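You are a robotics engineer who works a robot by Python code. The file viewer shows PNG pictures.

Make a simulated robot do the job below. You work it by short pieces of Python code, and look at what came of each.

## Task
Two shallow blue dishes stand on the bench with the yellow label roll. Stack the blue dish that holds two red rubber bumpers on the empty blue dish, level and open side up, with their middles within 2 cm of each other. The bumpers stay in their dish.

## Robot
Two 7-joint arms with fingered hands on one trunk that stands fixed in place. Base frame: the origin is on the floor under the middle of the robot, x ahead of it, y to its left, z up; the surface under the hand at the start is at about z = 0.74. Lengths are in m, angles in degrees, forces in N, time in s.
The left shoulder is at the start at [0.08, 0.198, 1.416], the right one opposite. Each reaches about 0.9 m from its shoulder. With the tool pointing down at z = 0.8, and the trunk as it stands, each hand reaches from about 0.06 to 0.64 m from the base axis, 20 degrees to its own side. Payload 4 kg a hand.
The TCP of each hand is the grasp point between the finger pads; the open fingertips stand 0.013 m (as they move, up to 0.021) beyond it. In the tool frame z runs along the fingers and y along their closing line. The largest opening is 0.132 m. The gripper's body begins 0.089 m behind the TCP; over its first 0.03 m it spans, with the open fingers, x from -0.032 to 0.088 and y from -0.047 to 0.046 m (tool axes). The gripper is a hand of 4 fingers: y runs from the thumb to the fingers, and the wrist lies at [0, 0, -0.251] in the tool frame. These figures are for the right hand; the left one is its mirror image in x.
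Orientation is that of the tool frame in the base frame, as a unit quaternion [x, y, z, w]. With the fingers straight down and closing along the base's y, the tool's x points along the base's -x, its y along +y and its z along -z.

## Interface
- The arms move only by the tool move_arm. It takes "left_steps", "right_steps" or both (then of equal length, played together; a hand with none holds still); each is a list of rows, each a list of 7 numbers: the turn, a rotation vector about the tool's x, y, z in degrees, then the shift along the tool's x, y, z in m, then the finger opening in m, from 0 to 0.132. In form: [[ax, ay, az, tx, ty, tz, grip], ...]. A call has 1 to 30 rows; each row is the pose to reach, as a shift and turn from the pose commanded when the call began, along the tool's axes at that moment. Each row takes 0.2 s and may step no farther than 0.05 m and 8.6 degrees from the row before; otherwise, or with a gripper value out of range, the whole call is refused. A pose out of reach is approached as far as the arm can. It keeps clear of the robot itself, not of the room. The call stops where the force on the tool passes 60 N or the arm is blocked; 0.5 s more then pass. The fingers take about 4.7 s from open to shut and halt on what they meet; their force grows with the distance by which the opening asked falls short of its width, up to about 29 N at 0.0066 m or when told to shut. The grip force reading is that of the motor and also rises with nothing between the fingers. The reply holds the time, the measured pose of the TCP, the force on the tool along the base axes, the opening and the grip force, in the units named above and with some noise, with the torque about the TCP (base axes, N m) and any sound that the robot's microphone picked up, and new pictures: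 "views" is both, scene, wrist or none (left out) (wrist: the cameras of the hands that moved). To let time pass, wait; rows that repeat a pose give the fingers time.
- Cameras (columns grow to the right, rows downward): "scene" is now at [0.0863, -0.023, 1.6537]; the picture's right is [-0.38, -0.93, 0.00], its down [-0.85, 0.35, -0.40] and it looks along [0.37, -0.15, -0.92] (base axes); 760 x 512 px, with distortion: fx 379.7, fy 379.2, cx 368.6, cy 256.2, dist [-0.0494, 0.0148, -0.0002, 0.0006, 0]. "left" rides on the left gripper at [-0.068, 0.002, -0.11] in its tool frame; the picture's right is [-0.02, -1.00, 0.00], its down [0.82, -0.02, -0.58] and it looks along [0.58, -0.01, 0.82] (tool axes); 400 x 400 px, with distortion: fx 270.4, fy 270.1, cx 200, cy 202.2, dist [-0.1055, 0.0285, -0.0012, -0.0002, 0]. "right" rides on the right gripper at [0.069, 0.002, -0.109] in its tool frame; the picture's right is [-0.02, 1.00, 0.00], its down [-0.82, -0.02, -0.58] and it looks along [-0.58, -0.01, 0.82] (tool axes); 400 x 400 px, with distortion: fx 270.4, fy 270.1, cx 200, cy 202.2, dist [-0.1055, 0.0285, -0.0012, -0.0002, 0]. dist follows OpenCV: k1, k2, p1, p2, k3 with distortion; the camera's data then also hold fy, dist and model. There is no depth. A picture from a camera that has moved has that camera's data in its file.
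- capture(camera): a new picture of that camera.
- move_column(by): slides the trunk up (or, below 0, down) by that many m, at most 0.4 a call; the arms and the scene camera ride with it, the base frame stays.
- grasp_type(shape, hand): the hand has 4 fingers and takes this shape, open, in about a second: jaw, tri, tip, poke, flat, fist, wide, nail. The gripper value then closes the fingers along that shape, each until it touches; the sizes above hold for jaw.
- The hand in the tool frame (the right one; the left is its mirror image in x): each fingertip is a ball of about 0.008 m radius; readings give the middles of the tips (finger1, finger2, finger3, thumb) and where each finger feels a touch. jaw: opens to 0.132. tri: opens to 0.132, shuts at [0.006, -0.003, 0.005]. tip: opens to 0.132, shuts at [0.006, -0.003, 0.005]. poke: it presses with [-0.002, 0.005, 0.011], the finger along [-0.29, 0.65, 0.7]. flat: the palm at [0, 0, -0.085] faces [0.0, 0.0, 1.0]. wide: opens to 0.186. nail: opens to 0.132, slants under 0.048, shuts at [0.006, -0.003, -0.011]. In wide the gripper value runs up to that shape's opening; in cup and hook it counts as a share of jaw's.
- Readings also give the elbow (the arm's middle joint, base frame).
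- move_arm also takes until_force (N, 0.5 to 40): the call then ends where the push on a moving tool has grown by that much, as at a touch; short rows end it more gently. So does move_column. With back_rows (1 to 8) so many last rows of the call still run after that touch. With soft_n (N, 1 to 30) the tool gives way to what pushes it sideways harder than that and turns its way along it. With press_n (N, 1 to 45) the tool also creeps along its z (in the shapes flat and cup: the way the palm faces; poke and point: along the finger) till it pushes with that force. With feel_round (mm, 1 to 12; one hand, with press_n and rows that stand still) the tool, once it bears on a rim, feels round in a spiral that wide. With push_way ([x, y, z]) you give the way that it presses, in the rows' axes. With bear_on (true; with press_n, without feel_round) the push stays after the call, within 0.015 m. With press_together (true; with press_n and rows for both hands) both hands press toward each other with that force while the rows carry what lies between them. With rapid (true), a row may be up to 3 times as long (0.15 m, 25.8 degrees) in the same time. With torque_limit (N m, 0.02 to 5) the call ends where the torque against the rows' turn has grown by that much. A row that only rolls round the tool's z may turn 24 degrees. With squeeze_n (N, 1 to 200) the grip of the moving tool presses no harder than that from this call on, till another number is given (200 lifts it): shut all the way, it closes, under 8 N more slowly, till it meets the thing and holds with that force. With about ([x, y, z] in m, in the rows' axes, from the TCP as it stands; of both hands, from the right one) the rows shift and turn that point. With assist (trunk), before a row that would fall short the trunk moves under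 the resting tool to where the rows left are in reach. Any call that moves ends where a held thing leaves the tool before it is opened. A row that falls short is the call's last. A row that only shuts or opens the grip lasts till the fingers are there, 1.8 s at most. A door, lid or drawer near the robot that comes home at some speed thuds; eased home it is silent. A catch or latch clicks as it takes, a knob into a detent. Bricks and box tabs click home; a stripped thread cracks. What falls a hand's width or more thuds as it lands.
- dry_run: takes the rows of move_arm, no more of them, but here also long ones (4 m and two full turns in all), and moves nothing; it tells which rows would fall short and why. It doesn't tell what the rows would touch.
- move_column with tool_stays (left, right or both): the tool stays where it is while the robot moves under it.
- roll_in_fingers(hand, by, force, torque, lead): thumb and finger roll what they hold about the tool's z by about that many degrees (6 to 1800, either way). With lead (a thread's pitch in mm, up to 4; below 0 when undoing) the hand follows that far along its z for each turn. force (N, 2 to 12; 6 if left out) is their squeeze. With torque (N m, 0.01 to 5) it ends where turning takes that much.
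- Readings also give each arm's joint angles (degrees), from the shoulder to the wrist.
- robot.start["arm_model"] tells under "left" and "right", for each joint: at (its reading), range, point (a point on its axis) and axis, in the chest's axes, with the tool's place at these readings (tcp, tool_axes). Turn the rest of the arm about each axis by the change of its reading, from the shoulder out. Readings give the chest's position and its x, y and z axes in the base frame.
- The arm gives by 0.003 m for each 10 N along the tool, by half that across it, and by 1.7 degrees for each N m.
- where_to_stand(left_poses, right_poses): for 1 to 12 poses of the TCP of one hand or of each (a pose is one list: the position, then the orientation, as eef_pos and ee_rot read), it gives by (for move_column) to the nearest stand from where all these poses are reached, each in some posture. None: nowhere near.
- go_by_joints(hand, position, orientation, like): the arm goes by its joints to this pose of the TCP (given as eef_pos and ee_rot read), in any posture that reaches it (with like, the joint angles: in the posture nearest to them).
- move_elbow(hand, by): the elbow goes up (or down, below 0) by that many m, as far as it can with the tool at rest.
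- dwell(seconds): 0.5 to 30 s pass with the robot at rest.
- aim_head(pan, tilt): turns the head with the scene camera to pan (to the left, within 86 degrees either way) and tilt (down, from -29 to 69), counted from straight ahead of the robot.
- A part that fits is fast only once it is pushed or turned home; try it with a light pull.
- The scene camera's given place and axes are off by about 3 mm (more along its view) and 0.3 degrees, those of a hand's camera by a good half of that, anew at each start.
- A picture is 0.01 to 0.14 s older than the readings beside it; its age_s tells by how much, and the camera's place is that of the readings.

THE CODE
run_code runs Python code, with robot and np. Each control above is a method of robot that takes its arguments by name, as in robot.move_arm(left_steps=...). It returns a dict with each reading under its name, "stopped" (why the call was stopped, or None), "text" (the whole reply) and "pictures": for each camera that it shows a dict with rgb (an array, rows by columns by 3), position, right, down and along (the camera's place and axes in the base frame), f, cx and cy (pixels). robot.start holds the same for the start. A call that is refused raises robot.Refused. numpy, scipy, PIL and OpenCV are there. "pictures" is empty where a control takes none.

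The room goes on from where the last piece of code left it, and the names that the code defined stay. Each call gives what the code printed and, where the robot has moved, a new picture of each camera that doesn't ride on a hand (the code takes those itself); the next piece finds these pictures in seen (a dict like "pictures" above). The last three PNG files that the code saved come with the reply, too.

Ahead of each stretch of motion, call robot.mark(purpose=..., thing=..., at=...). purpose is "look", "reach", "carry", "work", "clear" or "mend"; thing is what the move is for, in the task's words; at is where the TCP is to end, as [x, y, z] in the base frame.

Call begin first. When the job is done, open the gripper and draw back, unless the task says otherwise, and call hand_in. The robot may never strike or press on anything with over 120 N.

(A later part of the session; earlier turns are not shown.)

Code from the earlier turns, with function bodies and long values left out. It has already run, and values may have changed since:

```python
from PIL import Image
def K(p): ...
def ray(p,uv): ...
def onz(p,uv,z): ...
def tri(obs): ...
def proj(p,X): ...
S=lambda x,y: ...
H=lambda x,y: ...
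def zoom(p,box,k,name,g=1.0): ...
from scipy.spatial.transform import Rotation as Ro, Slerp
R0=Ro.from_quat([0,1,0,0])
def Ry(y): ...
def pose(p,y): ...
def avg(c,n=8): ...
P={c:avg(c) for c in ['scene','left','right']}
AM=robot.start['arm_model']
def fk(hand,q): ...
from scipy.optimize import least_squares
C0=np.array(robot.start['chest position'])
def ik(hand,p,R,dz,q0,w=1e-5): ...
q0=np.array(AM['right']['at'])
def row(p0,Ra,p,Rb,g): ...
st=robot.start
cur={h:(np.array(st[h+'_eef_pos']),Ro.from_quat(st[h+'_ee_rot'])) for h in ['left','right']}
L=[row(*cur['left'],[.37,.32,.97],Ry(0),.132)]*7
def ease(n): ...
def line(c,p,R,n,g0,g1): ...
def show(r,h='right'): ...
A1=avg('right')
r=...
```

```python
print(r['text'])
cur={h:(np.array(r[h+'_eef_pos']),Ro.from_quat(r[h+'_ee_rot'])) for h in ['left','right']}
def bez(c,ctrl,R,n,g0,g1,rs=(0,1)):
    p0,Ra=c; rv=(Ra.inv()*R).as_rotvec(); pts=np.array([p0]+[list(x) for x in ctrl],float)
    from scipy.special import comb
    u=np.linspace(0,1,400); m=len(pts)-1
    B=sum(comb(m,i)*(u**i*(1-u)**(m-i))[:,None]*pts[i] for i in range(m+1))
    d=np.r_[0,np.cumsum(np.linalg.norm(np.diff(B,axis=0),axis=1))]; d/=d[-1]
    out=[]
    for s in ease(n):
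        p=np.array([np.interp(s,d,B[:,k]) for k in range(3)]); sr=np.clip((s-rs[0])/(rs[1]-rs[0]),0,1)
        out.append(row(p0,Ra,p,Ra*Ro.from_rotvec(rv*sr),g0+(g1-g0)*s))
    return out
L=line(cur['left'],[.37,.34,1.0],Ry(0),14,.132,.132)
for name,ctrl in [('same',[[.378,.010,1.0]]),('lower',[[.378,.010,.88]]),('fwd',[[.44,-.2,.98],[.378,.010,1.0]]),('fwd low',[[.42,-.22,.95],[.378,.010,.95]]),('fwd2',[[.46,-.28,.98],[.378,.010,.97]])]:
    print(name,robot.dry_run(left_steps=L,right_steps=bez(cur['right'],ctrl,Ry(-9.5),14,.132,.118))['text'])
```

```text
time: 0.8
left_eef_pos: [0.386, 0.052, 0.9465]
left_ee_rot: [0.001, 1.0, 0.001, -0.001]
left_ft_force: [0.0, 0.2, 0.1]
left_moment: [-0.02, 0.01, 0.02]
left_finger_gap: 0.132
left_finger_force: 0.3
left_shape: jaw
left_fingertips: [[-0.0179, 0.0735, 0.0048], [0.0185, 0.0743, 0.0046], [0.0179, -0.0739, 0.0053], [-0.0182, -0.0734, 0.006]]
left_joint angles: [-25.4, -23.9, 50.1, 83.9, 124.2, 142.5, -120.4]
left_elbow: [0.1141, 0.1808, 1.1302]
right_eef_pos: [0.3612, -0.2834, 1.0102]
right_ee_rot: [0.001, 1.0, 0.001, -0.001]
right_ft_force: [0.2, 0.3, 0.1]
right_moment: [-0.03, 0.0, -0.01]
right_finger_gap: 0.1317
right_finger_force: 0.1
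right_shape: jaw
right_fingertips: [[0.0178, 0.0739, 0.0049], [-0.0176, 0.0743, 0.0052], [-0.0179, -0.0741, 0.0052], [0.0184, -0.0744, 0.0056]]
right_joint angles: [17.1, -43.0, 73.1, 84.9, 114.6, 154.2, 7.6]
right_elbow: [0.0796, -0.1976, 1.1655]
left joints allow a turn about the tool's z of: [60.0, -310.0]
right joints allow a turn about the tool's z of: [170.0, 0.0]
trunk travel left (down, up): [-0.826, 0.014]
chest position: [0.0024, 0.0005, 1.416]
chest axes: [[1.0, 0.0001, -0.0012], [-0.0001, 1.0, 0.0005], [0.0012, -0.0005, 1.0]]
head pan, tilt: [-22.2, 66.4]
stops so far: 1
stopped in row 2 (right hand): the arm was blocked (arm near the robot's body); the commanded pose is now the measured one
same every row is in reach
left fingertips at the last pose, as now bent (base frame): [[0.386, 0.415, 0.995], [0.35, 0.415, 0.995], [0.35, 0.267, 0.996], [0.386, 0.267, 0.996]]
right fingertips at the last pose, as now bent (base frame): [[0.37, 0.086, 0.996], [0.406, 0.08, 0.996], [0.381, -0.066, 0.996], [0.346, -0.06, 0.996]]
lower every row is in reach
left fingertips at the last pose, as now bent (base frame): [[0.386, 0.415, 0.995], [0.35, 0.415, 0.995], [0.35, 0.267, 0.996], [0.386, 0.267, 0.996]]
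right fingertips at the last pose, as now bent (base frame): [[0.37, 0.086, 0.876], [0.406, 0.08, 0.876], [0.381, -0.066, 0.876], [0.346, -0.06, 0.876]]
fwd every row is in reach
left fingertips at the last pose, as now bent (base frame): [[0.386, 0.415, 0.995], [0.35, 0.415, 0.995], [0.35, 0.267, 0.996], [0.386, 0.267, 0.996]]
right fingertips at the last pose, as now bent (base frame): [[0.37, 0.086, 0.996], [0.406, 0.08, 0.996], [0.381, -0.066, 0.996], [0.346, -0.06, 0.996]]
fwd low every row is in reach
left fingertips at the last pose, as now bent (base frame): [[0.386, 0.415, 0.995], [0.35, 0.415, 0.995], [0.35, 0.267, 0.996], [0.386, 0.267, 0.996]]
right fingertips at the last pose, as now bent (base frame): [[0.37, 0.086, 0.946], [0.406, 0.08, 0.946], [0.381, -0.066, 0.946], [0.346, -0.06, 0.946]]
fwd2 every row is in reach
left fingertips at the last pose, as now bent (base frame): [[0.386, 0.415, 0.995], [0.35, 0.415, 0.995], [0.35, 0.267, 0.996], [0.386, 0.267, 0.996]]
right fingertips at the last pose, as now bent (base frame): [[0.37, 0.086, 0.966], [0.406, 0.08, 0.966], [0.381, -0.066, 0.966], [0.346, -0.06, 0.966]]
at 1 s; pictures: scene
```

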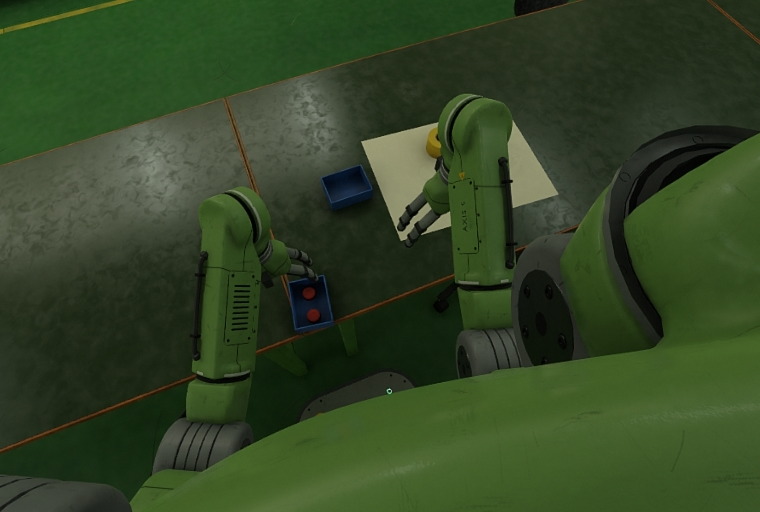

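```python
L=line(cur['left'],[.39,.34,1.0],Ry(0),13,.132,.132)
Rr=bez(cur['right'],[[.45,-.27,.965],[.379,.010,.975]],Ry(-9.5),13,.132,.118,rs=(.2,1))
t=robot.dry_run(left_steps=L,right_steps=Rr)['text']; print(t)
assert t.startswith('every row')
robot.mark(purpose='reach',thing='blue dish that holds two red rubber bumpers',at=[.379,.010,.845])
r=robot.move_arm(left_steps=L,right_steps=Rr,views='wrist')
show(r); show(r,'left')
A1=avg('right'); Image.fromarray(A1['rgb']).resize((800,800),Image.BICUBIC).save('r0.png')
if r['stopped'] is None and r['right_eef_pos'][2]>.965 and r['left_eef_pos'][2]>.98:
    r=robot.move_column(by=-.13); show(r); show(r,'left')
    cur['right']=(np.array([.379,.010,.845]),Ry(-9.5))
    A2=avg('right'); Image.fromarray(A2['rgb']).resize((800,800),Image.BICUBIC).save('r.png')
```

```text
every row is in reach
left fingertips at the last pose, as now bent (base frame): [[0.406, 0.415, 0.995], [0.37, 0.415, 0.995], [0.37, 0.267, 0.996], [0.406, 0.267, 0.996]]
right fingertips at the last pose, as now bent (base frame): [[0.371, 0.086, 0.971], [0.407, 0.08, 0.971], [0.382, -0.066, 0.971], [0.347, -0.06, 0.971]]
stopped None t 4.8
  right_eef_pos [0.3738, 0.0077, 0.9753]
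  right_ee_rot [0.081, 0.997, -0.002, -0.001]
  right_ft_force [-0.7, 1.0, -0.4]
  right_moment [0.0, 0.02, 0.02]
  right_finger_gap 0.1174
  right_finger_force 0.1
  right_shape jaw
  right_fingertips [[0.0182, 0.0674, 0.006], [-0.0174, 0.0676, 0.006], [-0.0183, -0.0674, 0.0061], [0.0174, -0.0674, 0.0056]]
  right_joint angles [-35.0, -18.6, 50.1, 82.6, 116.9, 151.4, 71.3]
  right_elbow [0.1332, -0.1615, 1.1389]
  right joints allow a turn about the tool's z of [110.0, -260.0]
  chest position [0.0018, 0.001, 1.4194]
stopped None t 4.8
  left_eef_pos [0.3898, 0.3411, 1.0021]
  left_ee_rot [0.0, 1.0, 0.0, -0.001]
  left_ft_force [0.0, 0.4, -1.2]
  left_moment [-0.01, 0.03, 0.03]
  left_finger_gap 0.132
  left_finger_force 0.0
  left_shape jaw
  left_fingertips [[-0.0179, 0.0735, 0.0048], [0.0185, 0.0743, 0.0046], [0.0179, -0.0739, 0.0053], [-0.0182, -0.0734, 0.006]]
  left_joint angles [24.9, -33.5, 73.4, 72.1, 121.3, 146.2, -173.6]
  left_elbow [0.118, 0.2134, 1.1739]
  left joints allow a turn about the tool's z of [0.0, -360.0]
  chest position [0.0018, 0.001, 1.4194]
stopped None t 7.0
  right_eef_pos [0.3749, 0.0072, 0.8461]
  right_ee_rot [0.081, 0.997, -0.002, -0.001]
  right_ft_force [0.9, 0.3, -0.1]
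  right_moment [0.01, 0.01, -0.01]
  right_finger_gap 0.1174
  right_finger_force 0.1
  right_shape jaw
  right_fingertips [[0.0182, 0.0674, 0.006], [-0.0174, 0.0676, 0.006], [-0.0183, -0.0674, 0.0061], [0.0174, -0.0674, 0.0056]]
  right_joint angles [-35.0, -17.8, 48.4, 83.5, 116.7, 151.6, 71.0]
  right_elbow [0.1363, -0.1571, 1.004]
  chest position [0.0015, 0.001, 1.2916]
stopped None t 7.0
  left_eef_pos [0.3875, 0.3405, 0.8718]
  left_ee_rot [0.0, 1.0, 0.0, -0.001]
  left_ft_force [0.4, 0.2, -0.2]
  left_moment [0.01, 0.0, 0.02]
  left_finger_gap 0.132
  left_finger_force 0.1
  left_shape jaw
  left_fingertips [[-0.0179, 0.0735, 0.0048], [0.0185, 0.0743, 0.0046], [0.0179, -0.0739, 0.0053], [-0.0182, -0.0734, 0.006]]
  left_joint angles [24.9, -33.9, 73.6, 71.5, 122.2, 145.0, -172.6]
  left_elbow [0.1205, 0.2162, 1.0486]
  chest position [0.0015, 0.001, 1.2916]
at 7 s; pictures: scene, r0.png, r.png
```

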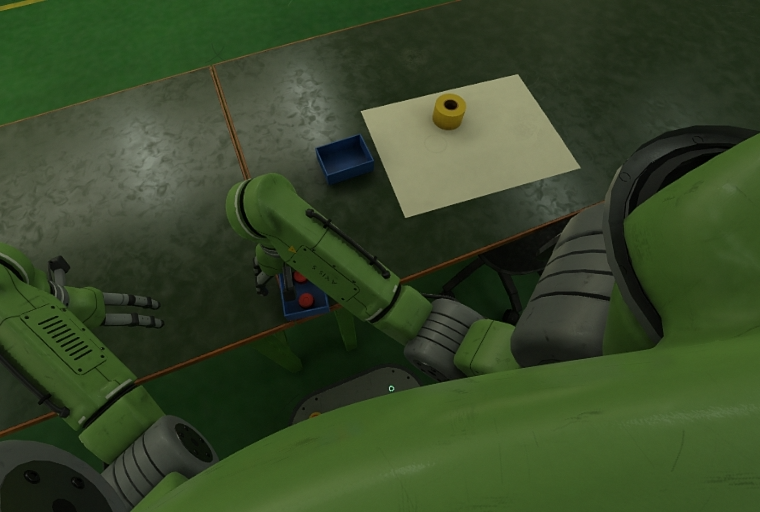

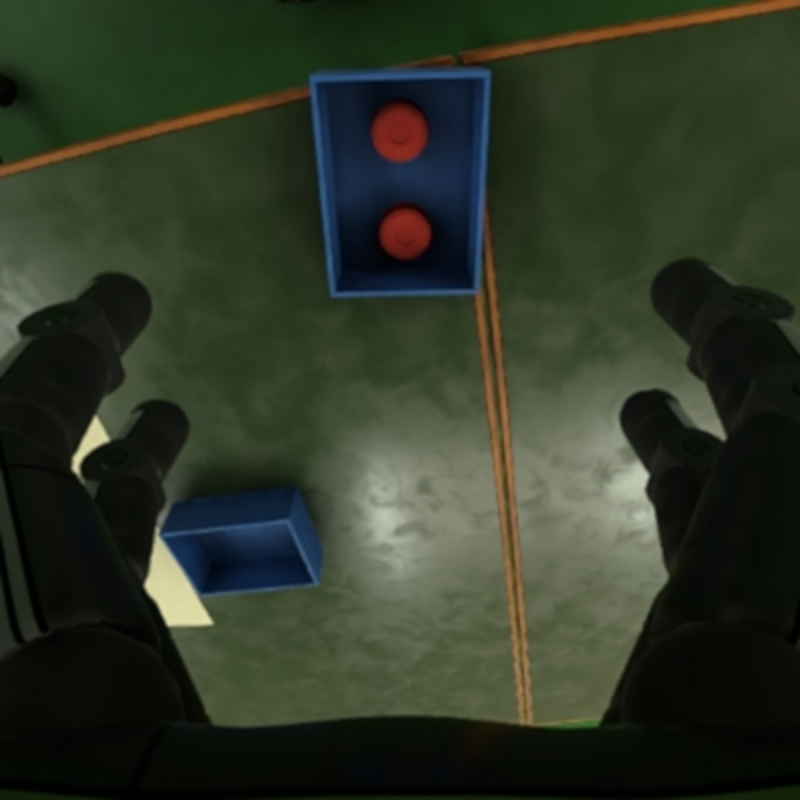

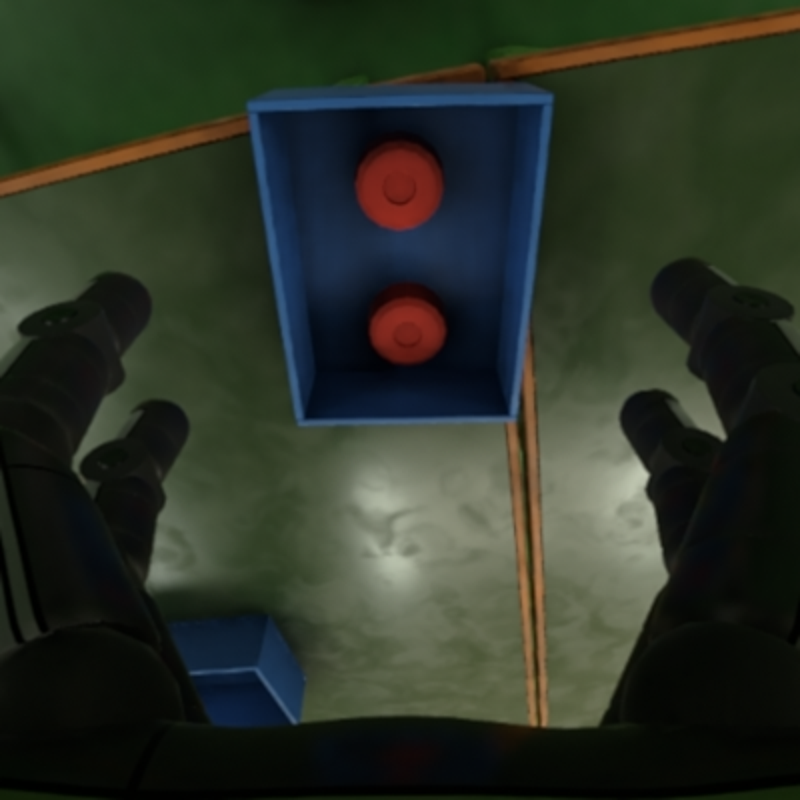

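```python
S2=avg('scene')
F=[]
for a,b,l in [((478,293),(517,421),(424,62)),((331,297),(297,425),(611,108)),((310,74),(248,103),(532,330)),((490,69),(553,94),(379,304))]:
    x=tri([(A1,H(*a)),(A2,H(*b))]); y=tri([(A1,H(*a)),(A2,H(*b)),(P['left'],H(*l))]); print(x,y); F.append(y[0])
F=np.array(F); print(F.mean(0),np.linalg.norm(F-np.roll(F,1,0),axis=1))
d=F[0]+F[1]-F[2]-F[3]; print(np.degrees(np.arctan2(d[1],d[0])))
G=np.array([onz(A2,H(*b),F[:,2].mean()) for b in [(517,421),(297,425),(248,103),(553,94)]]); print(G,G.mean(0),np.linalg.norm(G-np.roll(G,1,0),axis=1))
d=G[0]+G[1]-G[2]-G[3]; print(np.degrees(np.arctan2(d[1],d[0])))
print('empty')
for s,l,a in [((367,232),(569,547),(319,584)),((603,148),(446,549),(203,595)),((677,295),(445,482),(162,534)),((430,383),(583,480),(290,519))]:
    print(tri([(P['scene'],S(*s)),(P['right'],H(*l)),(A1,H(*a))]))
zoom(A2,(110,30,290,225),6,'r.png',.6)
zoom(A1,(70,235,175,310),10,'r0.png',.6)
zoom(S2,(305,125,385,195),12,'s.png',.6)
```

```text
(array([0.4491, 0.0425, 0.7766]), [0.0004898631436077049, 0.000489863143607747]) (array([0.446 , 0.0424, 0.7813]), [0.0008339167644002371, 0.0010516512649452361, 0.0008837302243502736])
(array([ 0.4338, -0.0467,  0.7783]), [0.0010054491630869472, 0.0010054491630869821]) (array([ 0.431 , -0.0448,  0.783 ]), [0.0012990217278640091, 0.0013229893619696607, 0.0009759062467980202])
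(array([ 0.3147, -0.0228,  0.7967]), [0.0002865182788694736, 0.000286518278869395]) (array([ 0.3151, -0.025 ,  0.7844]), [0.00045657622108553593, 0.0011577759886763999, 0.0009258828385404102])
(array([0.3307, 0.0639, 0.7664]), [0.0007531191515543973, 0.0007531191515544522]) (array([0.3289, 0.0614, 0.7832]), [0.0005948038420755965, 0.0018247509912505337, 0.001273251807670119])
[0.3802 0.0085 0.783 ] [0.1187 0.0885 0.1176 0.0875]
-9.471337451297773
[[ 0.4442  0.0412  0.783 ]
 [ 0.43   -0.0458  0.783 ]
 [ 0.3155 -0.0265  0.783 ]
 [ 0.3293  0.0597  0.783 ]] [0.3798 0.0071 0.783 ] [0.1163 0.0881 0.1161 0.0872]
-9.35380929906012
empty
(array([ 0.7061, -0.1318,  0.78  ]), [0.002117856542088971, 0.0011121239130352971, 0.0015706131271160937])
(array([ 0.7119, -0.2513,  0.7747]), [0.002170314287339577, 0.001520959503435034, 0.0007909791312844784])
(array([ 0.6248, -0.2537,  0.7715]), [0.0014064011707425929, 0.0010514496674801609, 0.0004291836921938325])
(array([ 0.6209, -0.1322,  0.7764]), [0.0013512701944839612, 0.0007050904190698542, 0.0009931332638697982])
at 7 s; pictures: r.png, r0.png, s.png
```

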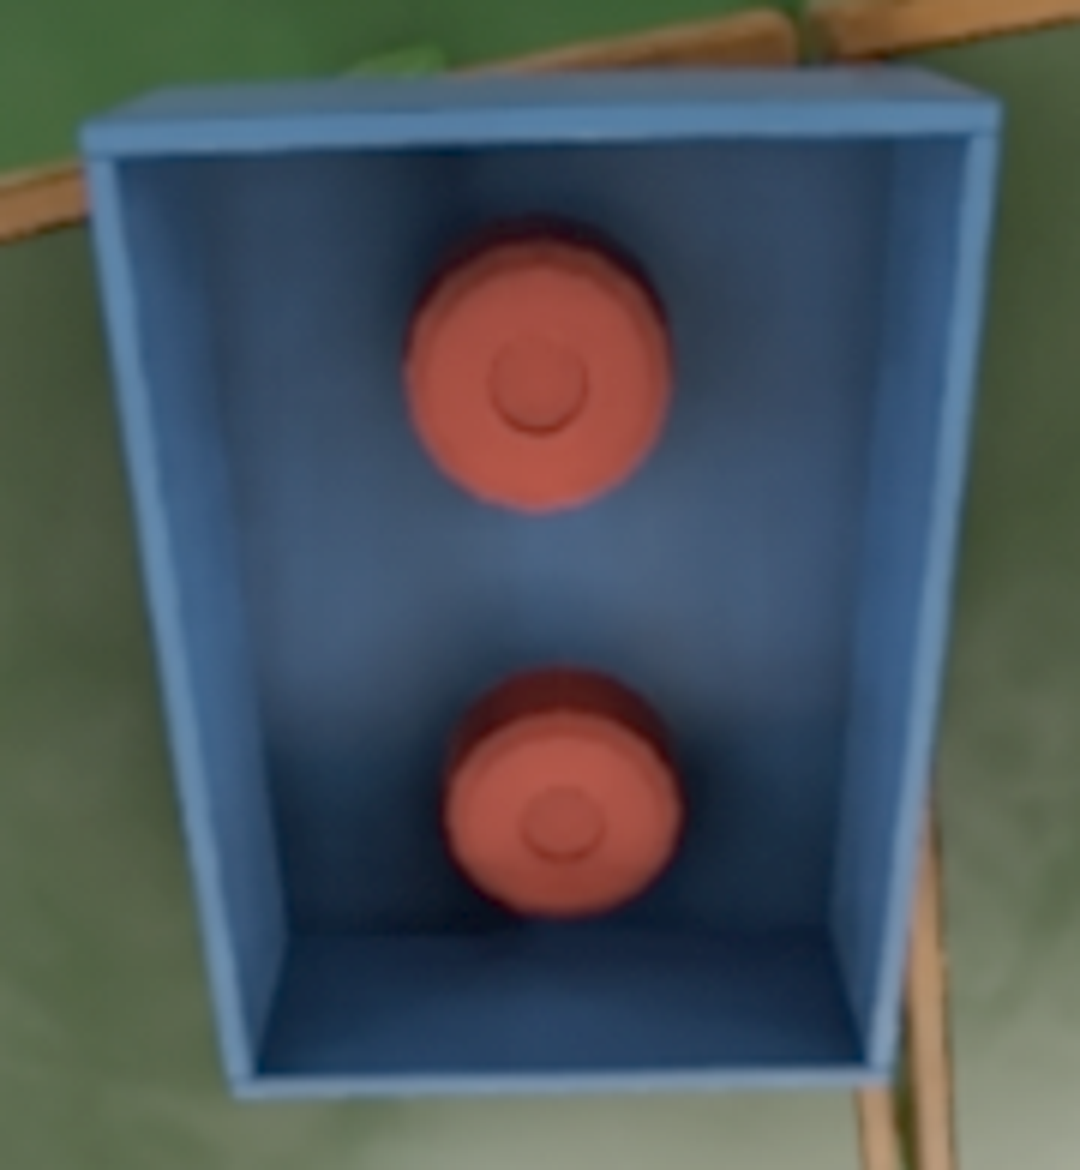

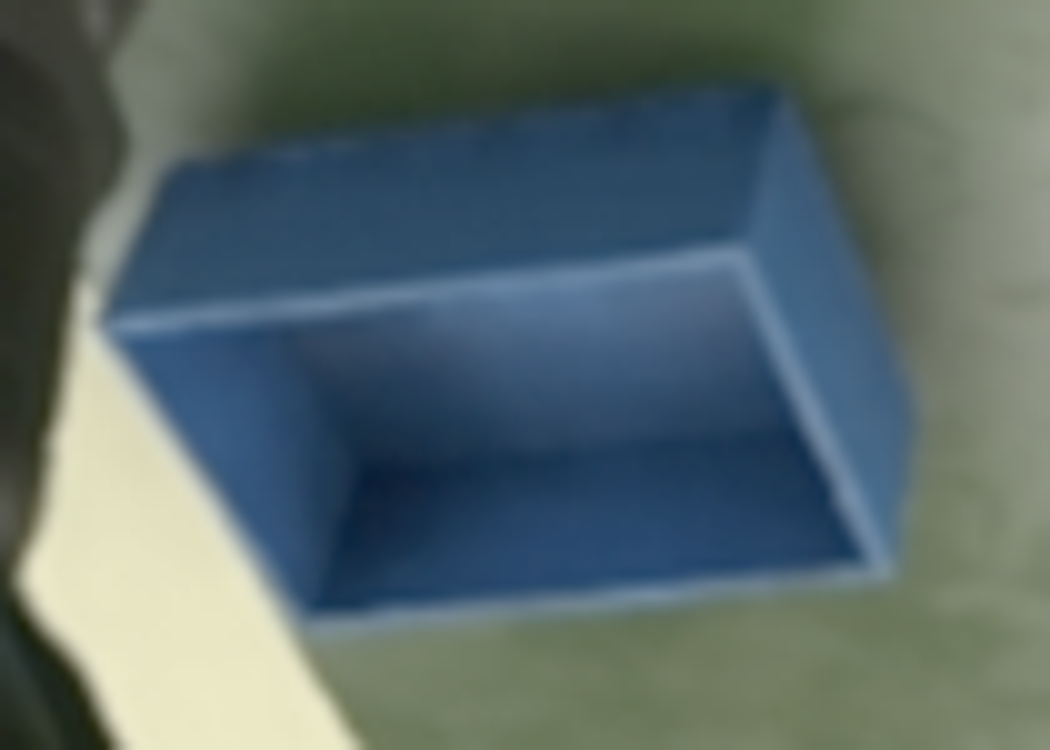

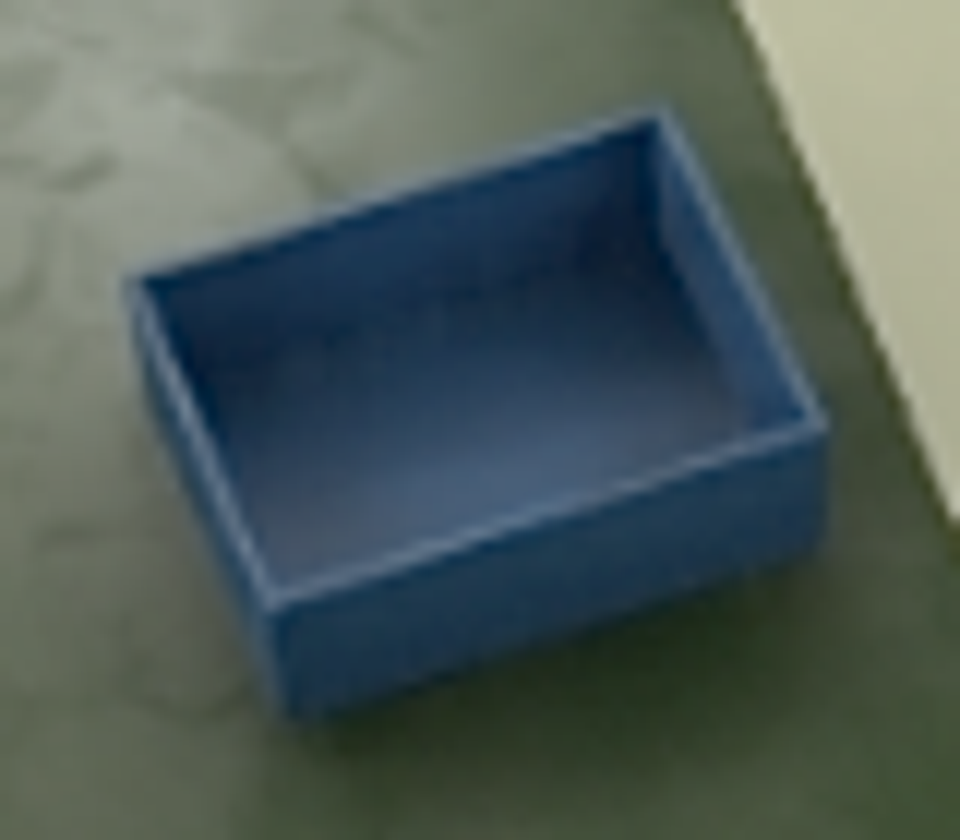

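```python
def meas(h='right',n=12):
    rs=[robot.capture(camera=h) for i in range(n)]
    p=np.array([x[h+'_eef_pos'] for x in rs]); q=Ro.from_quat([x[h+'_ee_rot'] for x in rs]).mean()
    print('meas',p.mean(0),p.std(0),(q*R0.inv()).as_euler('xyz',degrees=True))
    return p.mean(0),q
c=meas()
g=[.378,.0075,.772]
rows=line(c,g,Ry(-9.4),6,.118,.108)
t=robot.dry_run(right_steps=rows)['text']; print(t)
assert t.startswith('every row')
robot.mark(purpose='reach',thing='blue dish that holds two red rubber bumpers',at=g)
r=robot.move_arm(right_steps=rows); show(r)
c=meas()
A3=avg('right'); zoom(A3,(0,0,400,400),2,'r0.png',.7)
if r['stopped'] is None and np.linalg.norm(c[0]-g)<.004:
    r=robot.move_arm(right_steps=[[0,0,0,0,0,0,.075]],squeeze_n=12); show(r)
    cg=meas()
    A4=avg('right'); zoom(A4,(0,0,400,400),3,'r.png',.7)
```

```text
Traceback (most recent call last):
  File "code11", line 7, in <module>
    c=meas()
  File "code11", line 4, in meas
    p=np.array([x[h+'_eef_pos'] for x in rs]); q=Ro.from_quat([x[h+'_ee_rot'] for x in rs]).mean()
                ~^^^^^^^^^^^^^^
KeyError: 'right_eef_pos'
at 7 s; pictures: none, as the robot has not moved
```

```python
def meas(r,h='right'):
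    p=np.array(r[h+'_eef_pos']); q=Ro.from_quat(r[h+'_ee_rot'])
    print('meas',p,(q*R0.inv()).as_euler('xyz',degrees=True)); return p,q
c=meas(r)
g=[.378,.0075,.772]
rows=line(c,g,Ry(-9.4),6,.118,.108)
t=robot.dry_run(right_steps=rows)['text']; print(t)
assert t.startswith('every row')
robot.mark(purpose='reach',thing='blue dish that holds two red rubber bumpers',at=g)
r=robot.move_arm(right_steps=rows); show(r)
c=meas(r)
A3=avg('right'); zoom(A3,(0,0,400,400),2,'r0.png',.7)
if r['stopped'] is None and np.linalg.norm(c[0]-g)<.004:
    r=robot.move_arm(right_steps=[[0,0,0,0,0,0,.075]],squeeze_n=12); show(r)
    cg=meas(r)
    A4=avg('right'); zoom(A4,(0,0,400,400),3,'r.png',.7)
```

```text
meas [0.3749 0.0072 0.8461] [-0.2376  0.0956 -9.2896]
every row is in reach
right fingertips at the last pose, as now bent (base frame): [[0.372, 0.078, 0.766], [0.407, 0.072, 0.766], [0.385, -0.06, 0.765], [0.349, -0.054, 0.766]]
stopped None t 8.7
  right_eef_pos [0.3798, 0.0107, 0.7714]
  right_ee_rot [0.086, 0.996, 0.002, -0.001]
  right_ft_force [-0.4, 0.4, -0.1]
  right_moment [0.02, 0.01, -0.01]
  right_finger_gap 0.106
  right_finger_force 0.0
  right_shape jaw
  right_fingertips [[0.0186, 0.0602, 0.0046], [-0.0178, 0.0605, 0.0052], [-0.018, -0.0622, 0.0052], [0.0177, -0.0622, 0.0053]]
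  right_joint angles [-34.7, -10.7, 30.2, 85.2, 132.0, 131.8, 86.3]
  right_elbow [0.1295, -0.1644, 0.982]
  right joints allow a turn about the tool's z of [90.0, -270.0]
  chest position [0.0017, 0.0012, 1.2916]
meas [0.3798 0.0107 0.7714] [ 0.2185  0.1339 -9.8697]
stopped None t 9.9
  right_eef_pos [0.3803, 0.0104, 0.7719]
  right_ee_rot [0.086, 0.996, 0.002, -0.001]
  right_ft_force [-0.1, 0.0, -0.6]
  right_mean force [-0.05, 0.09, -0.24]
  right_moment [0.0, 0.04, 0.01]
  right_finger_gap 0.0856
  right_finger_force 11.9
  right_shape jaw
  right_fingertips [[0.0172, 0.0488, 0.0049], [-0.0176, 0.0483, 0.0047], [-0.0187, -0.0508, 0.0051], [0.0184, -0.052, 0.0064]]
  right_touch [[0.0182, 0.0445, 0.005], [-0.0186, 0.044, 0.0054], [-0.0186, -0.0462, 0.0052], [0.0179, -0.0456, 0.0056]]
  right_joint angles [-34.6, -10.7, 30.3, 85.2, 131.9, 132.0, 86.1]
  right_elbow [0.1295, -0.1644, 0.982]
  right joints allow a turn about the tool's z of [90.0, -270.0]
  chest position [0.0017, 0.0011, 1.2916]
meas [0.3803 0.0104 0.7719] [ 0.2185  0.1339 -9.8697]
at 10 s; pictures: scene, r0.png, r.png
```

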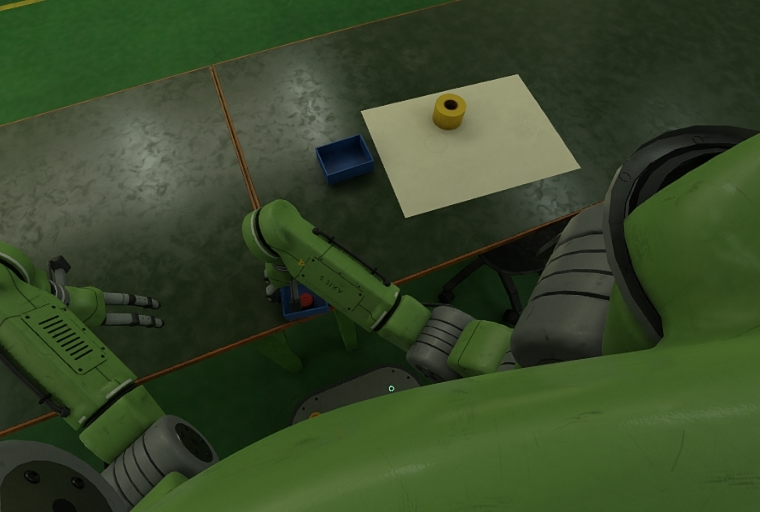

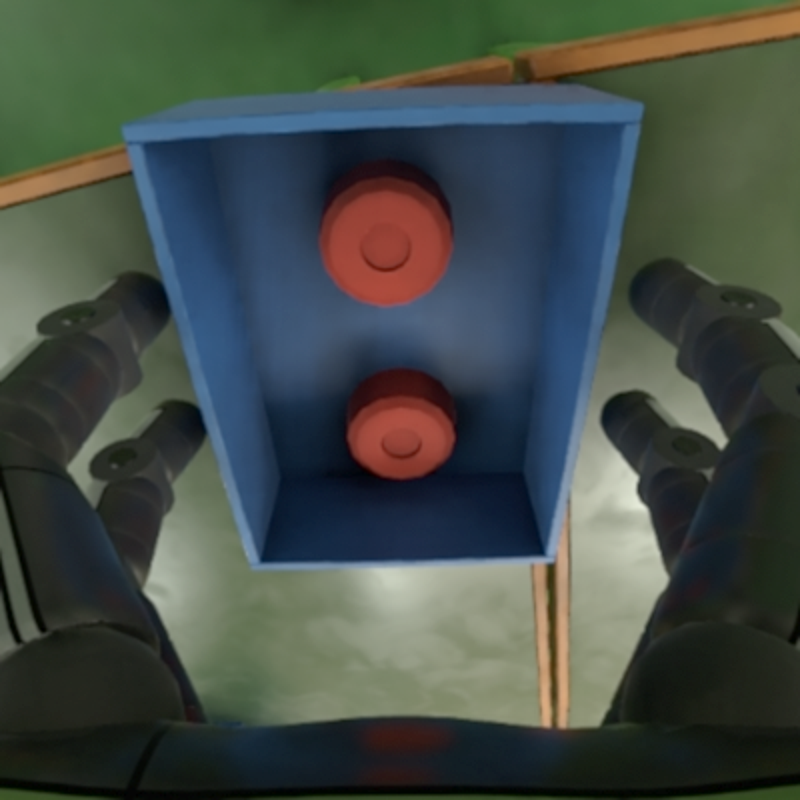

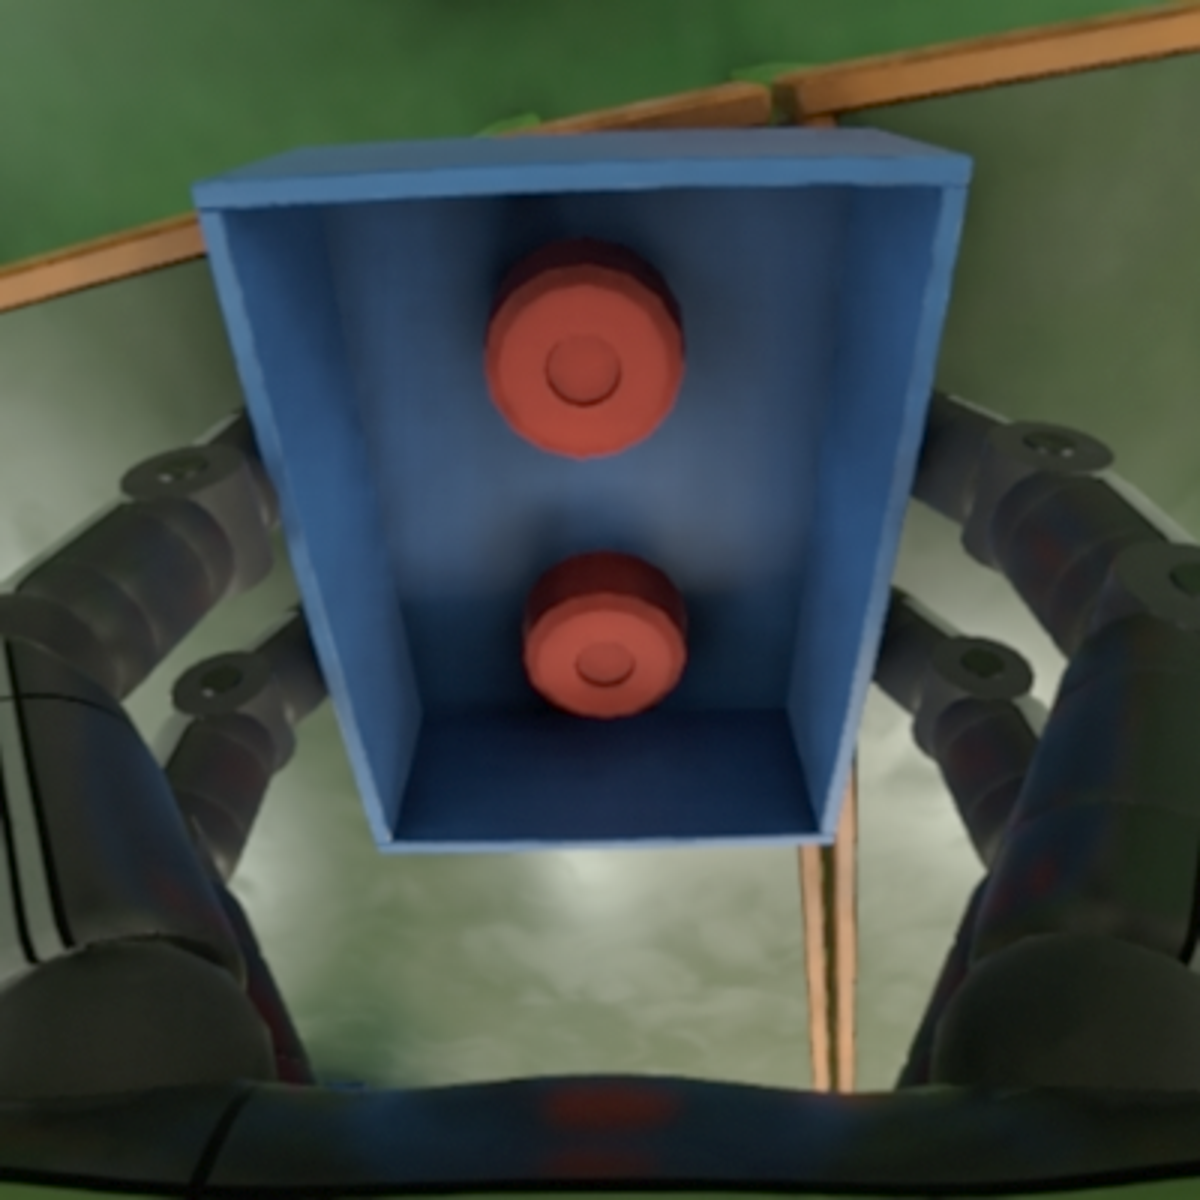

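```python
def Z(box,k): return lambda x,y:((x+.5)/k-.5+box[0],(y+.5)/k-.5+box[1])
# corner = (s_long, s_short, top?)
OBS=[]
def add(p,cam,dish,z,pts,sig):
    for c_,uv in pts: OBS.append((p,cam,dish,c_,np.array(z(*uv)),sig))
add(A2,'right',0,Z((110,30),6),[((-1,-1,1),(80,126)),((-1,1,1),(1002,99)),((1,1,1),(891,1085)),((1,-1,1),(232,1098)),((-1,1,0),(915,66)),((-1,-1,0),(172,88))],.5)
add(A3,'right',0,H,[((-1,-1,1),(122,126)),((-1,1,1),(644,103)),((1,1,1),(554,563)),((1,-1,1),(250,571)),((-1,1,0),(577,85)),((-1,-1,0),(196,100))],.6)
add(A1,'right',0,H,[((-1,-1,1),(310,74)),((-1,1,1),(490,69)),((1,1,1),(478,293)),((1,-1,1),(331,297))],.6)
add(P['left'],'left',0,Z((170,15),6),[((1,1,1),(245,90)),((1,-1,1),(819,231)),((-1,-1,1),(579,903)),((-1,1,1),(114,823))],.6)
add(P['right'],'right',0,Z((340,30),8),[((1,-1,1),(284,878)),((1,-1,0),(163,783))],.8)
add(P['scene'],'scene',0,Z((275,265),12),[((1,1,1),(155,210)),((1,-1,1),(588,116)),((-1,-1,1),(700,680)),((-1,1,1),(238,786)),((-1,-1,0),(712,724)),((-1,1,0),(270,824))],.5)
add(P['scene'],'scene',1,Z((310,155),12),[((-1,1,1),(130,274)),((1,1,1),(608,110)),((1,-1,1),(754,412)),((-1,-1,1),(257,584)),((-1,-1,0),(274,672)),((1,-1,0),(752,503))],.5)
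add(S2,'scene',1,Z((305,125),12),[((-1,1,1),(124,276)),((1,1,1),(664,103)),((1,-1,1),(830,426)),((-1,-1,1),(272,612)),((-1,-1,0),(290,724)),((1,-1,0),(822,542))],.5)
add(P['right'],'right',1,Z((205,205),10),[((-1,1,1),(792,690)),((1,1,1),(180,706)),((1,-1,1),(182,360)),((-1,-1,1),(868,342)),((-1,-1,0),(812,203)),((1,-1,0),(180,218))],.7)
add(A1,'right',1,Z((70,235),10),[((-1,1,1),(893,578)),((1,1,1),(305,636)),((1,-1,1),(100,322)),((-1,-1,1),(746,245)),((-1,-1,0),(787,85)),((1,-1,0),(172,162)),((-1,1,0),(920,410))],.5)
def corner(D,dims,c_,z0):
    a=np.radians(D[2]); u=np.array([np.cos(a),np.sin(a)]); v=np.array([-u[1],u[0]])
    ins=c_[3] if len(c_)>3 else 0
    return np.r_[np.array(D[:2])+u*c_[0]*(dims[0]/2-ins)+v*c_[1]*(dims[1]/2-ins), z0+dims[2]*c_[2]]
def corr(p,e):
    M=np.stack([p['right'],p['down'],p['along']],1); q=dict(p); M2=M@Ro.from_rotvec(e[3:]).as_matrix()
    q['position']=p['position']+M@e[:3]; q['right'],q['down'],q['along']=M2.T; return q
CI={'right':0,'left':1,'scene':2}
def res(x,same):
    dims=[x[0:3],x[0:3]+x[3:6]]; z0=x[6]; D=[x[7:10],x[10:13]]; E=x[13:].reshape(3,6); o=[]
    for p,cam,d,c_,uv,sig in OBS: o+=list((proj(corr(p,E[CI[cam]]),corner(D[d],dims[d],c_,z0))[0]-uv)/sig)
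    for i,k in enumerate([.55,.55,1]): o+=list(E[i,:3]/(.0025*k))+list(E[i,3:]/(np.radians(.25)*k))
    return np.r_[o,x[3:6]/same]
x0=np.r_[.118,.088,.04,0,0,0,.742,.38,.008,-9.4,.664,-.192,-88,np.zeros(18)]
for same in [1,1e-5]:
    s=least_squares(res,x0,args=(same,),x_scale='jac'); X=s.x
    sd=np.sqrt(np.diag(np.linalg.inv(s.jac.T@s.jac)))
    print(X[:13],'\n sd',sd[:13],'\n',X[13:].reshape(3,6),np.sqrt(np.mean(s.fun**2)))
def fitheld(p,pts,z,X):
    pc=corr(p,X[13:19])
    def f(y):
        Rr=Ro.from_euler('xyz',y[3:],degrees=True)
        return np.concatenate([proj(pc,y[:3]+Rr.apply([c_[0]*X[0]/2,c_[1]*X[1]/2,c_[2]*X[2]]))[0]-z(*uv) for c_,uv in pts])
    a=np.degrees(np.arctan2(p['along'][1],p['along'][0]))
    s=least_squares(f,np.r_[p['position']+.15*p['along'],0,0,a],x_scale='jac'); return s.x,np.abs(s.fun).max()
HP=[((-1,-1,1),(191,186)),((-1,1,1),(972,156)),((1,1,1),(835,845)),((1,-1,1),(381,854)),((-1,1,0),(870,128)),((-1,-1,0),(300,148))]
print(fitheld(A4,HP,Z((0,0),3),X))
```

```text
[  0.1193   0.0894   0.0417  -0.0002   0.0011  -0.0025   0.7402   0.3809
   0.0092  -9.3109   0.6642  -0.1897 -89.9654] 
 sd [0.0004 0.0003 0.0005 0.0006 0.0007 0.0007 0.0013 0.001  0.001  0.1019
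 0.0011 0.0012 0.2305] 
 [[ 0.0001  0.0006 -0.0023 -0.001   0.0036  0.0023]
 [ 0.0004 -0.0011  0.0003  0.0007  0.0003 -0.0002]
 [-0.0005  0.0004  0.0022 -0.001  -0.0012 -0.0058]] 1.1446419384165776
[  0.1195   0.0895   0.0409  -0.       0.      -0.       0.7407   0.3814
   0.009   -9.3133   0.6634  -0.1896 -89.9065] 
 sd [0.0003 0.0003 0.0004 0.     0.     0.     0.0012 0.001  0.001  0.1014
 0.0011 0.0012 0.2291] 
 [[ 0.0001  0.0007 -0.002  -0.0021  0.0033  0.0022]
 [ 0.0005 -0.0015  0.0001  0.0011  0.0004 -0.0002]
 [-0.0006  0.0001  0.0018 -0.0009 -0.001  -0.0059]] 1.1936310154280978
(array([ 0.3822,  0.0108,  0.741 ,  0.3961, -0.1446, -9.4515]), np.float64(0.4232860093430304))
at 10 s; pictures: none, as the robot has not moved
```

```python
c=(np.array([.3795,.0095,.772]),Ry(-9.6))
hov=[.662,-.190,.838]
rows=bez(c,[[.3795,.0095,.875],[.49,-.07,.87],[.645,-.183,.875],hov],Ry(-90.3),22,.075,.075,rs=(.06,.97))
pp=np.array([c[0]+c[1].apply(x[3:6]) for x in rows]); print(np.c_[pp,np.array(rows)[:,2]])
t=robot.dry_run(right_steps=rows)['text']; print(t)
assert t.startswith('every row')
robot.mark(purpose='carry',thing='blue dish that holds two red rubber bumpers',at=[.664,-.188,.813])
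r=robot.move_arm(right_steps=rows); show(r); ch=meas(r)
A5=avg('right'); S3=avg('scene')
zoom(A5,(0,0,400,400),3,'r.png',.7); zoom(A5,(50,0,350,90),5,'r0.png',.6); zoom(S3,(295,100,395,195),10,'s.png',.6)
```

```text
[[ 0.3795  0.0095  0.7744  0.    ]
 [ 0.3799  0.0092  0.7812  0.    ]
 [ 0.3813  0.0082  0.792   0.    ]
 [ 0.3852  0.0054  0.8056  2.4079]
 [ 0.3931 -0.0003  0.8203  6.3389]
 [ 0.4055 -0.0093  0.8335 10.8696]
 [ 0.4216 -0.0209  0.8442 15.9   ]
 [ 0.4403 -0.0343  0.8521 21.3302]
 [ 0.4606 -0.049   0.8579 27.0601]
 [ 0.4819 -0.0643  0.8618 32.99  ]
 [ 0.5038 -0.0801  0.8643 39.0198]
 [ 0.5257 -0.0958  0.8656 45.0496]
 [ 0.5473 -0.1113  0.8658 50.9794]
 [ 0.5683 -0.1262  0.8652 56.7094]
 [ 0.5881 -0.1402  0.8637 62.1396]
 [ 0.6064 -0.1532  0.8615 67.1699]
 [ 0.6229 -0.1646  0.8585 71.7006]
 [ 0.6371 -0.1744  0.8547 75.6316]
 [ 0.6485 -0.182   0.85   78.8631]
 [ 0.6566 -0.1871  0.8448 80.7   ]
 [ 0.6609 -0.1895  0.84   80.7   ]
 [ 0.662  -0.19    0.838  80.7   ]]
every row is in reach
right fingertips at the last pose, as now bent (base frame): [[0.71, -0.173, 0.833], [0.71, -0.209, 0.833], [0.61, -0.208, 0.833], [0.609, -0.172, 0.832]]
stopped None t 15.0
  right_eef_pos [0.6624, -0.1914, 0.8377]
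  right_ee_rot [0.709, 0.705, 0.002, 0.001]
  right_ft_force [0.5, 0.6, -0.5]
  right_moment [-0.03, 0.0, -0.01]
  right_finger_gap 0.0846
  right_finger_force 11.5
  right_shape jaw
  right_fingertips [[0.0172, 0.0488, 0.0049], [-0.0176, 0.0483, 0.0047], [-0.0187, -0.0508, 0.0051], [0.0184, -0.052, 0.0064]]
  right_touch [[0.0181, 0.0442, 0.005], [-0.0177, 0.0436, 0.0038], [-0.0184, -0.0461, 0.0044], [0.0174, -0.0462, 0.0033]]
  right_joint angles [-0.6, 45.8, 3.1, 47.7, 140.0, 118.5, 140.9]
  right_elbow [0.349, -0.1946, 1.0904]
  right joints allow a turn about the tool's z of [30.0, -320.0]
  chest position [0.0025, 0.0006, 1.2924]
meas [ 0.6624 -0.1914  0.8377] [  0.2429   0.0817 -90.324 ]
at 15 s; pictures: scene, r.png, r0.png, s.png
```

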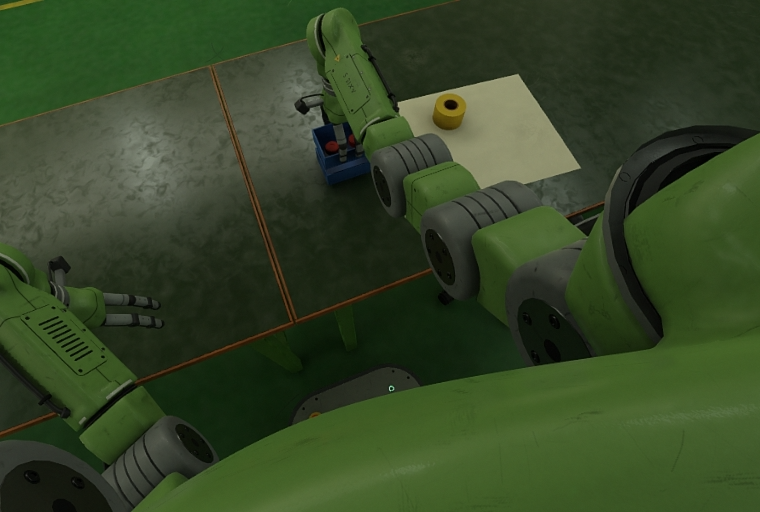

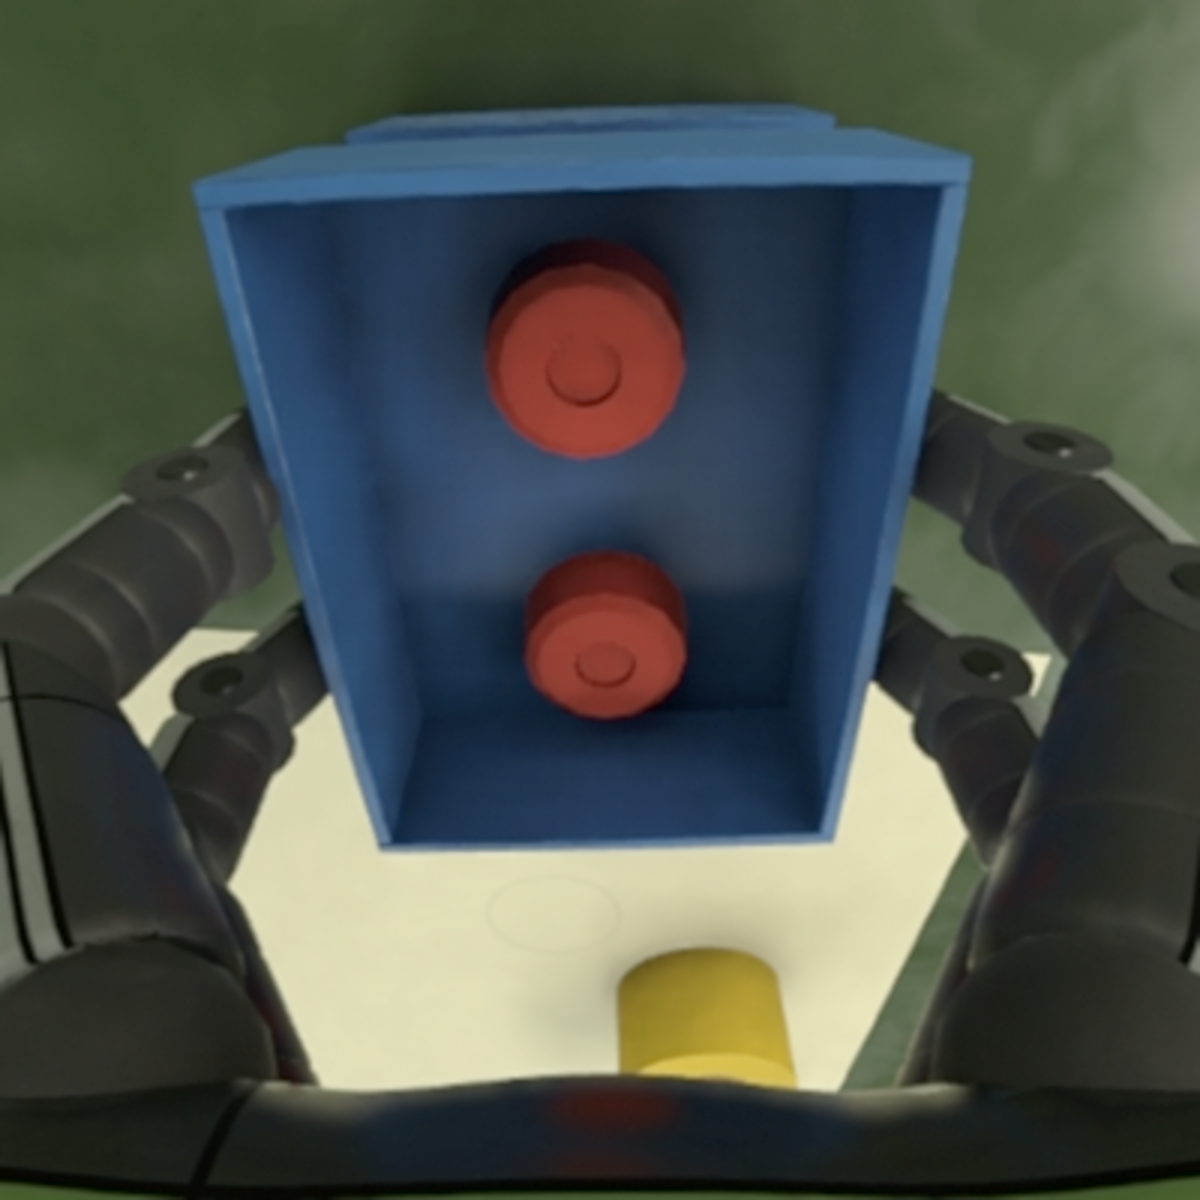

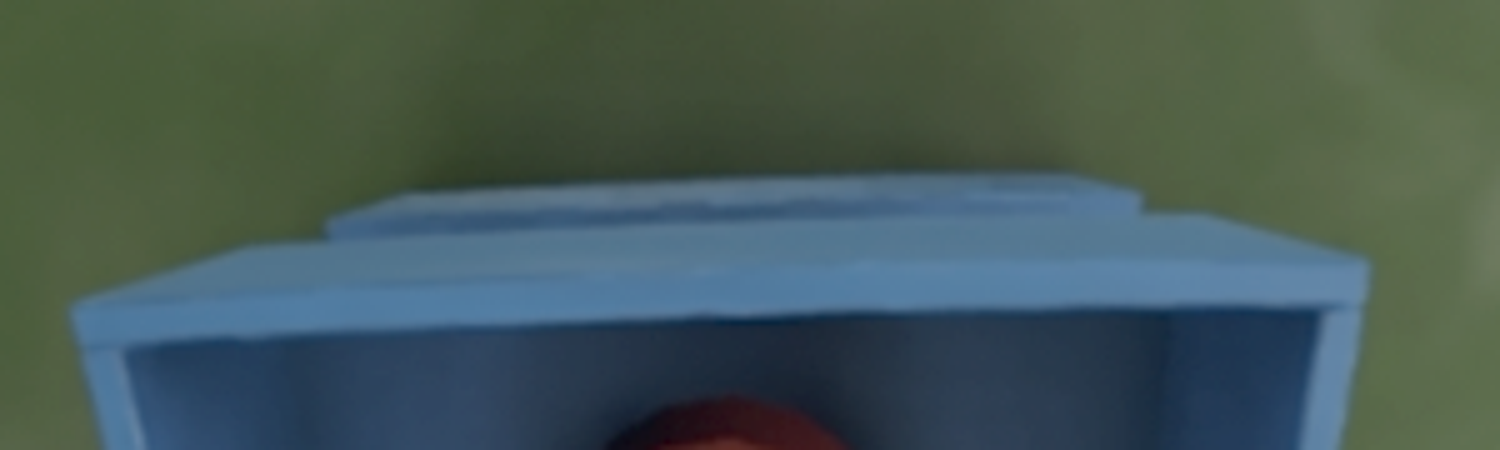

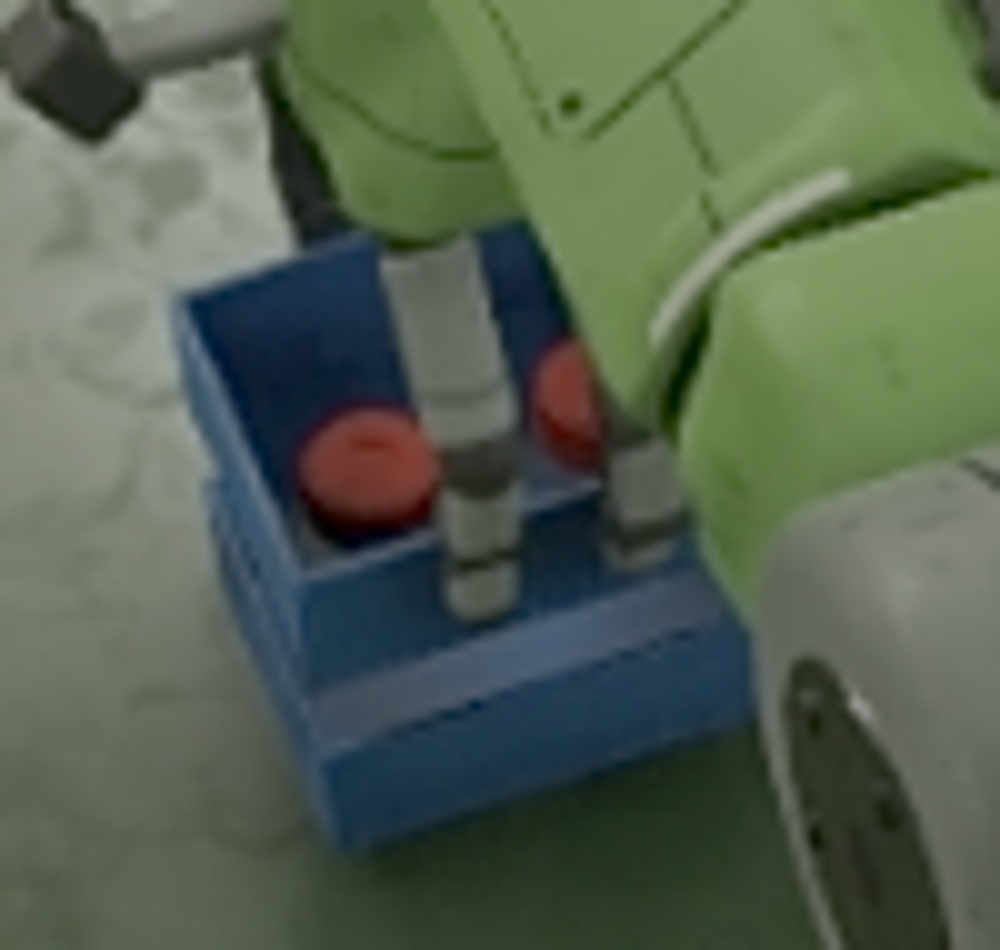

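```python
zz=Z((50,0),5); pc=corr(A5,X[13:19])
h5,e=fitheld(A5,HP,Z((0,0),3),X); print(h5,e)
def edge(pc,a,b,W):
    from scipy.optimize import brentq
    z=brentq(lambda z:np.linalg.norm(onz(pc,a,z)-onz(pc,b,z))-W,.6,pc['position'][2]-.02)
    A_,B_=onz(pc,a,z),onz(pc,b,z); d=B_-A_
    return (A_+B_)/2,np.degrees(np.arctan2(d[1],d[0]))
for n,a,b in [('held rim',(70,306),(1371,260)),('held bottom',(246,247),(1210,214)),('low rim',(325,221),(1143,194)),('low bottom',(404,194),(1075,175))]:
    print(n,edge(pc,zz(*a),zz(*b),X[1]))
ps=corr(S3,X[25:31]); z3=Z((295,100),10)
print('scene held',onz(ps,z3(172,296),h5[2]+X[2]),onz(ps,z3(304,582),h5[2]+X[2]))
print('scene low',onz(ps,z3(203,482),X[6]+X[2]),onz(ps,z3(326,761),X[6]+X[2]))
```

```text
[  0.6624  -0.1926   0.8075   0.3324  -0.1979 -89.9156] 0.4215523096741265
held rim (array([ 0.6623, -0.1326,  0.8479]), np.float64(-0.03322290171179326))
held bottom (array([ 0.6626, -0.1326,  0.8092]), np.float64(-0.07815937308542342))
low rim (array([ 0.6631, -0.1325,  0.7826]), np.float64(-0.12284433243474482))
low bottom (array([ 0.6638, -0.1323,  0.7442]), np.float64(-0.3467929587866729))
scene held [ 0.7055 -0.1306  0.8484] [ 0.6172 -0.1321  0.8484]
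scene low [ 0.7072 -0.1299  0.7815] [ 0.6176 -0.1306  0.7815]
at 15 s; pictures: none, as the robot has not moved
```

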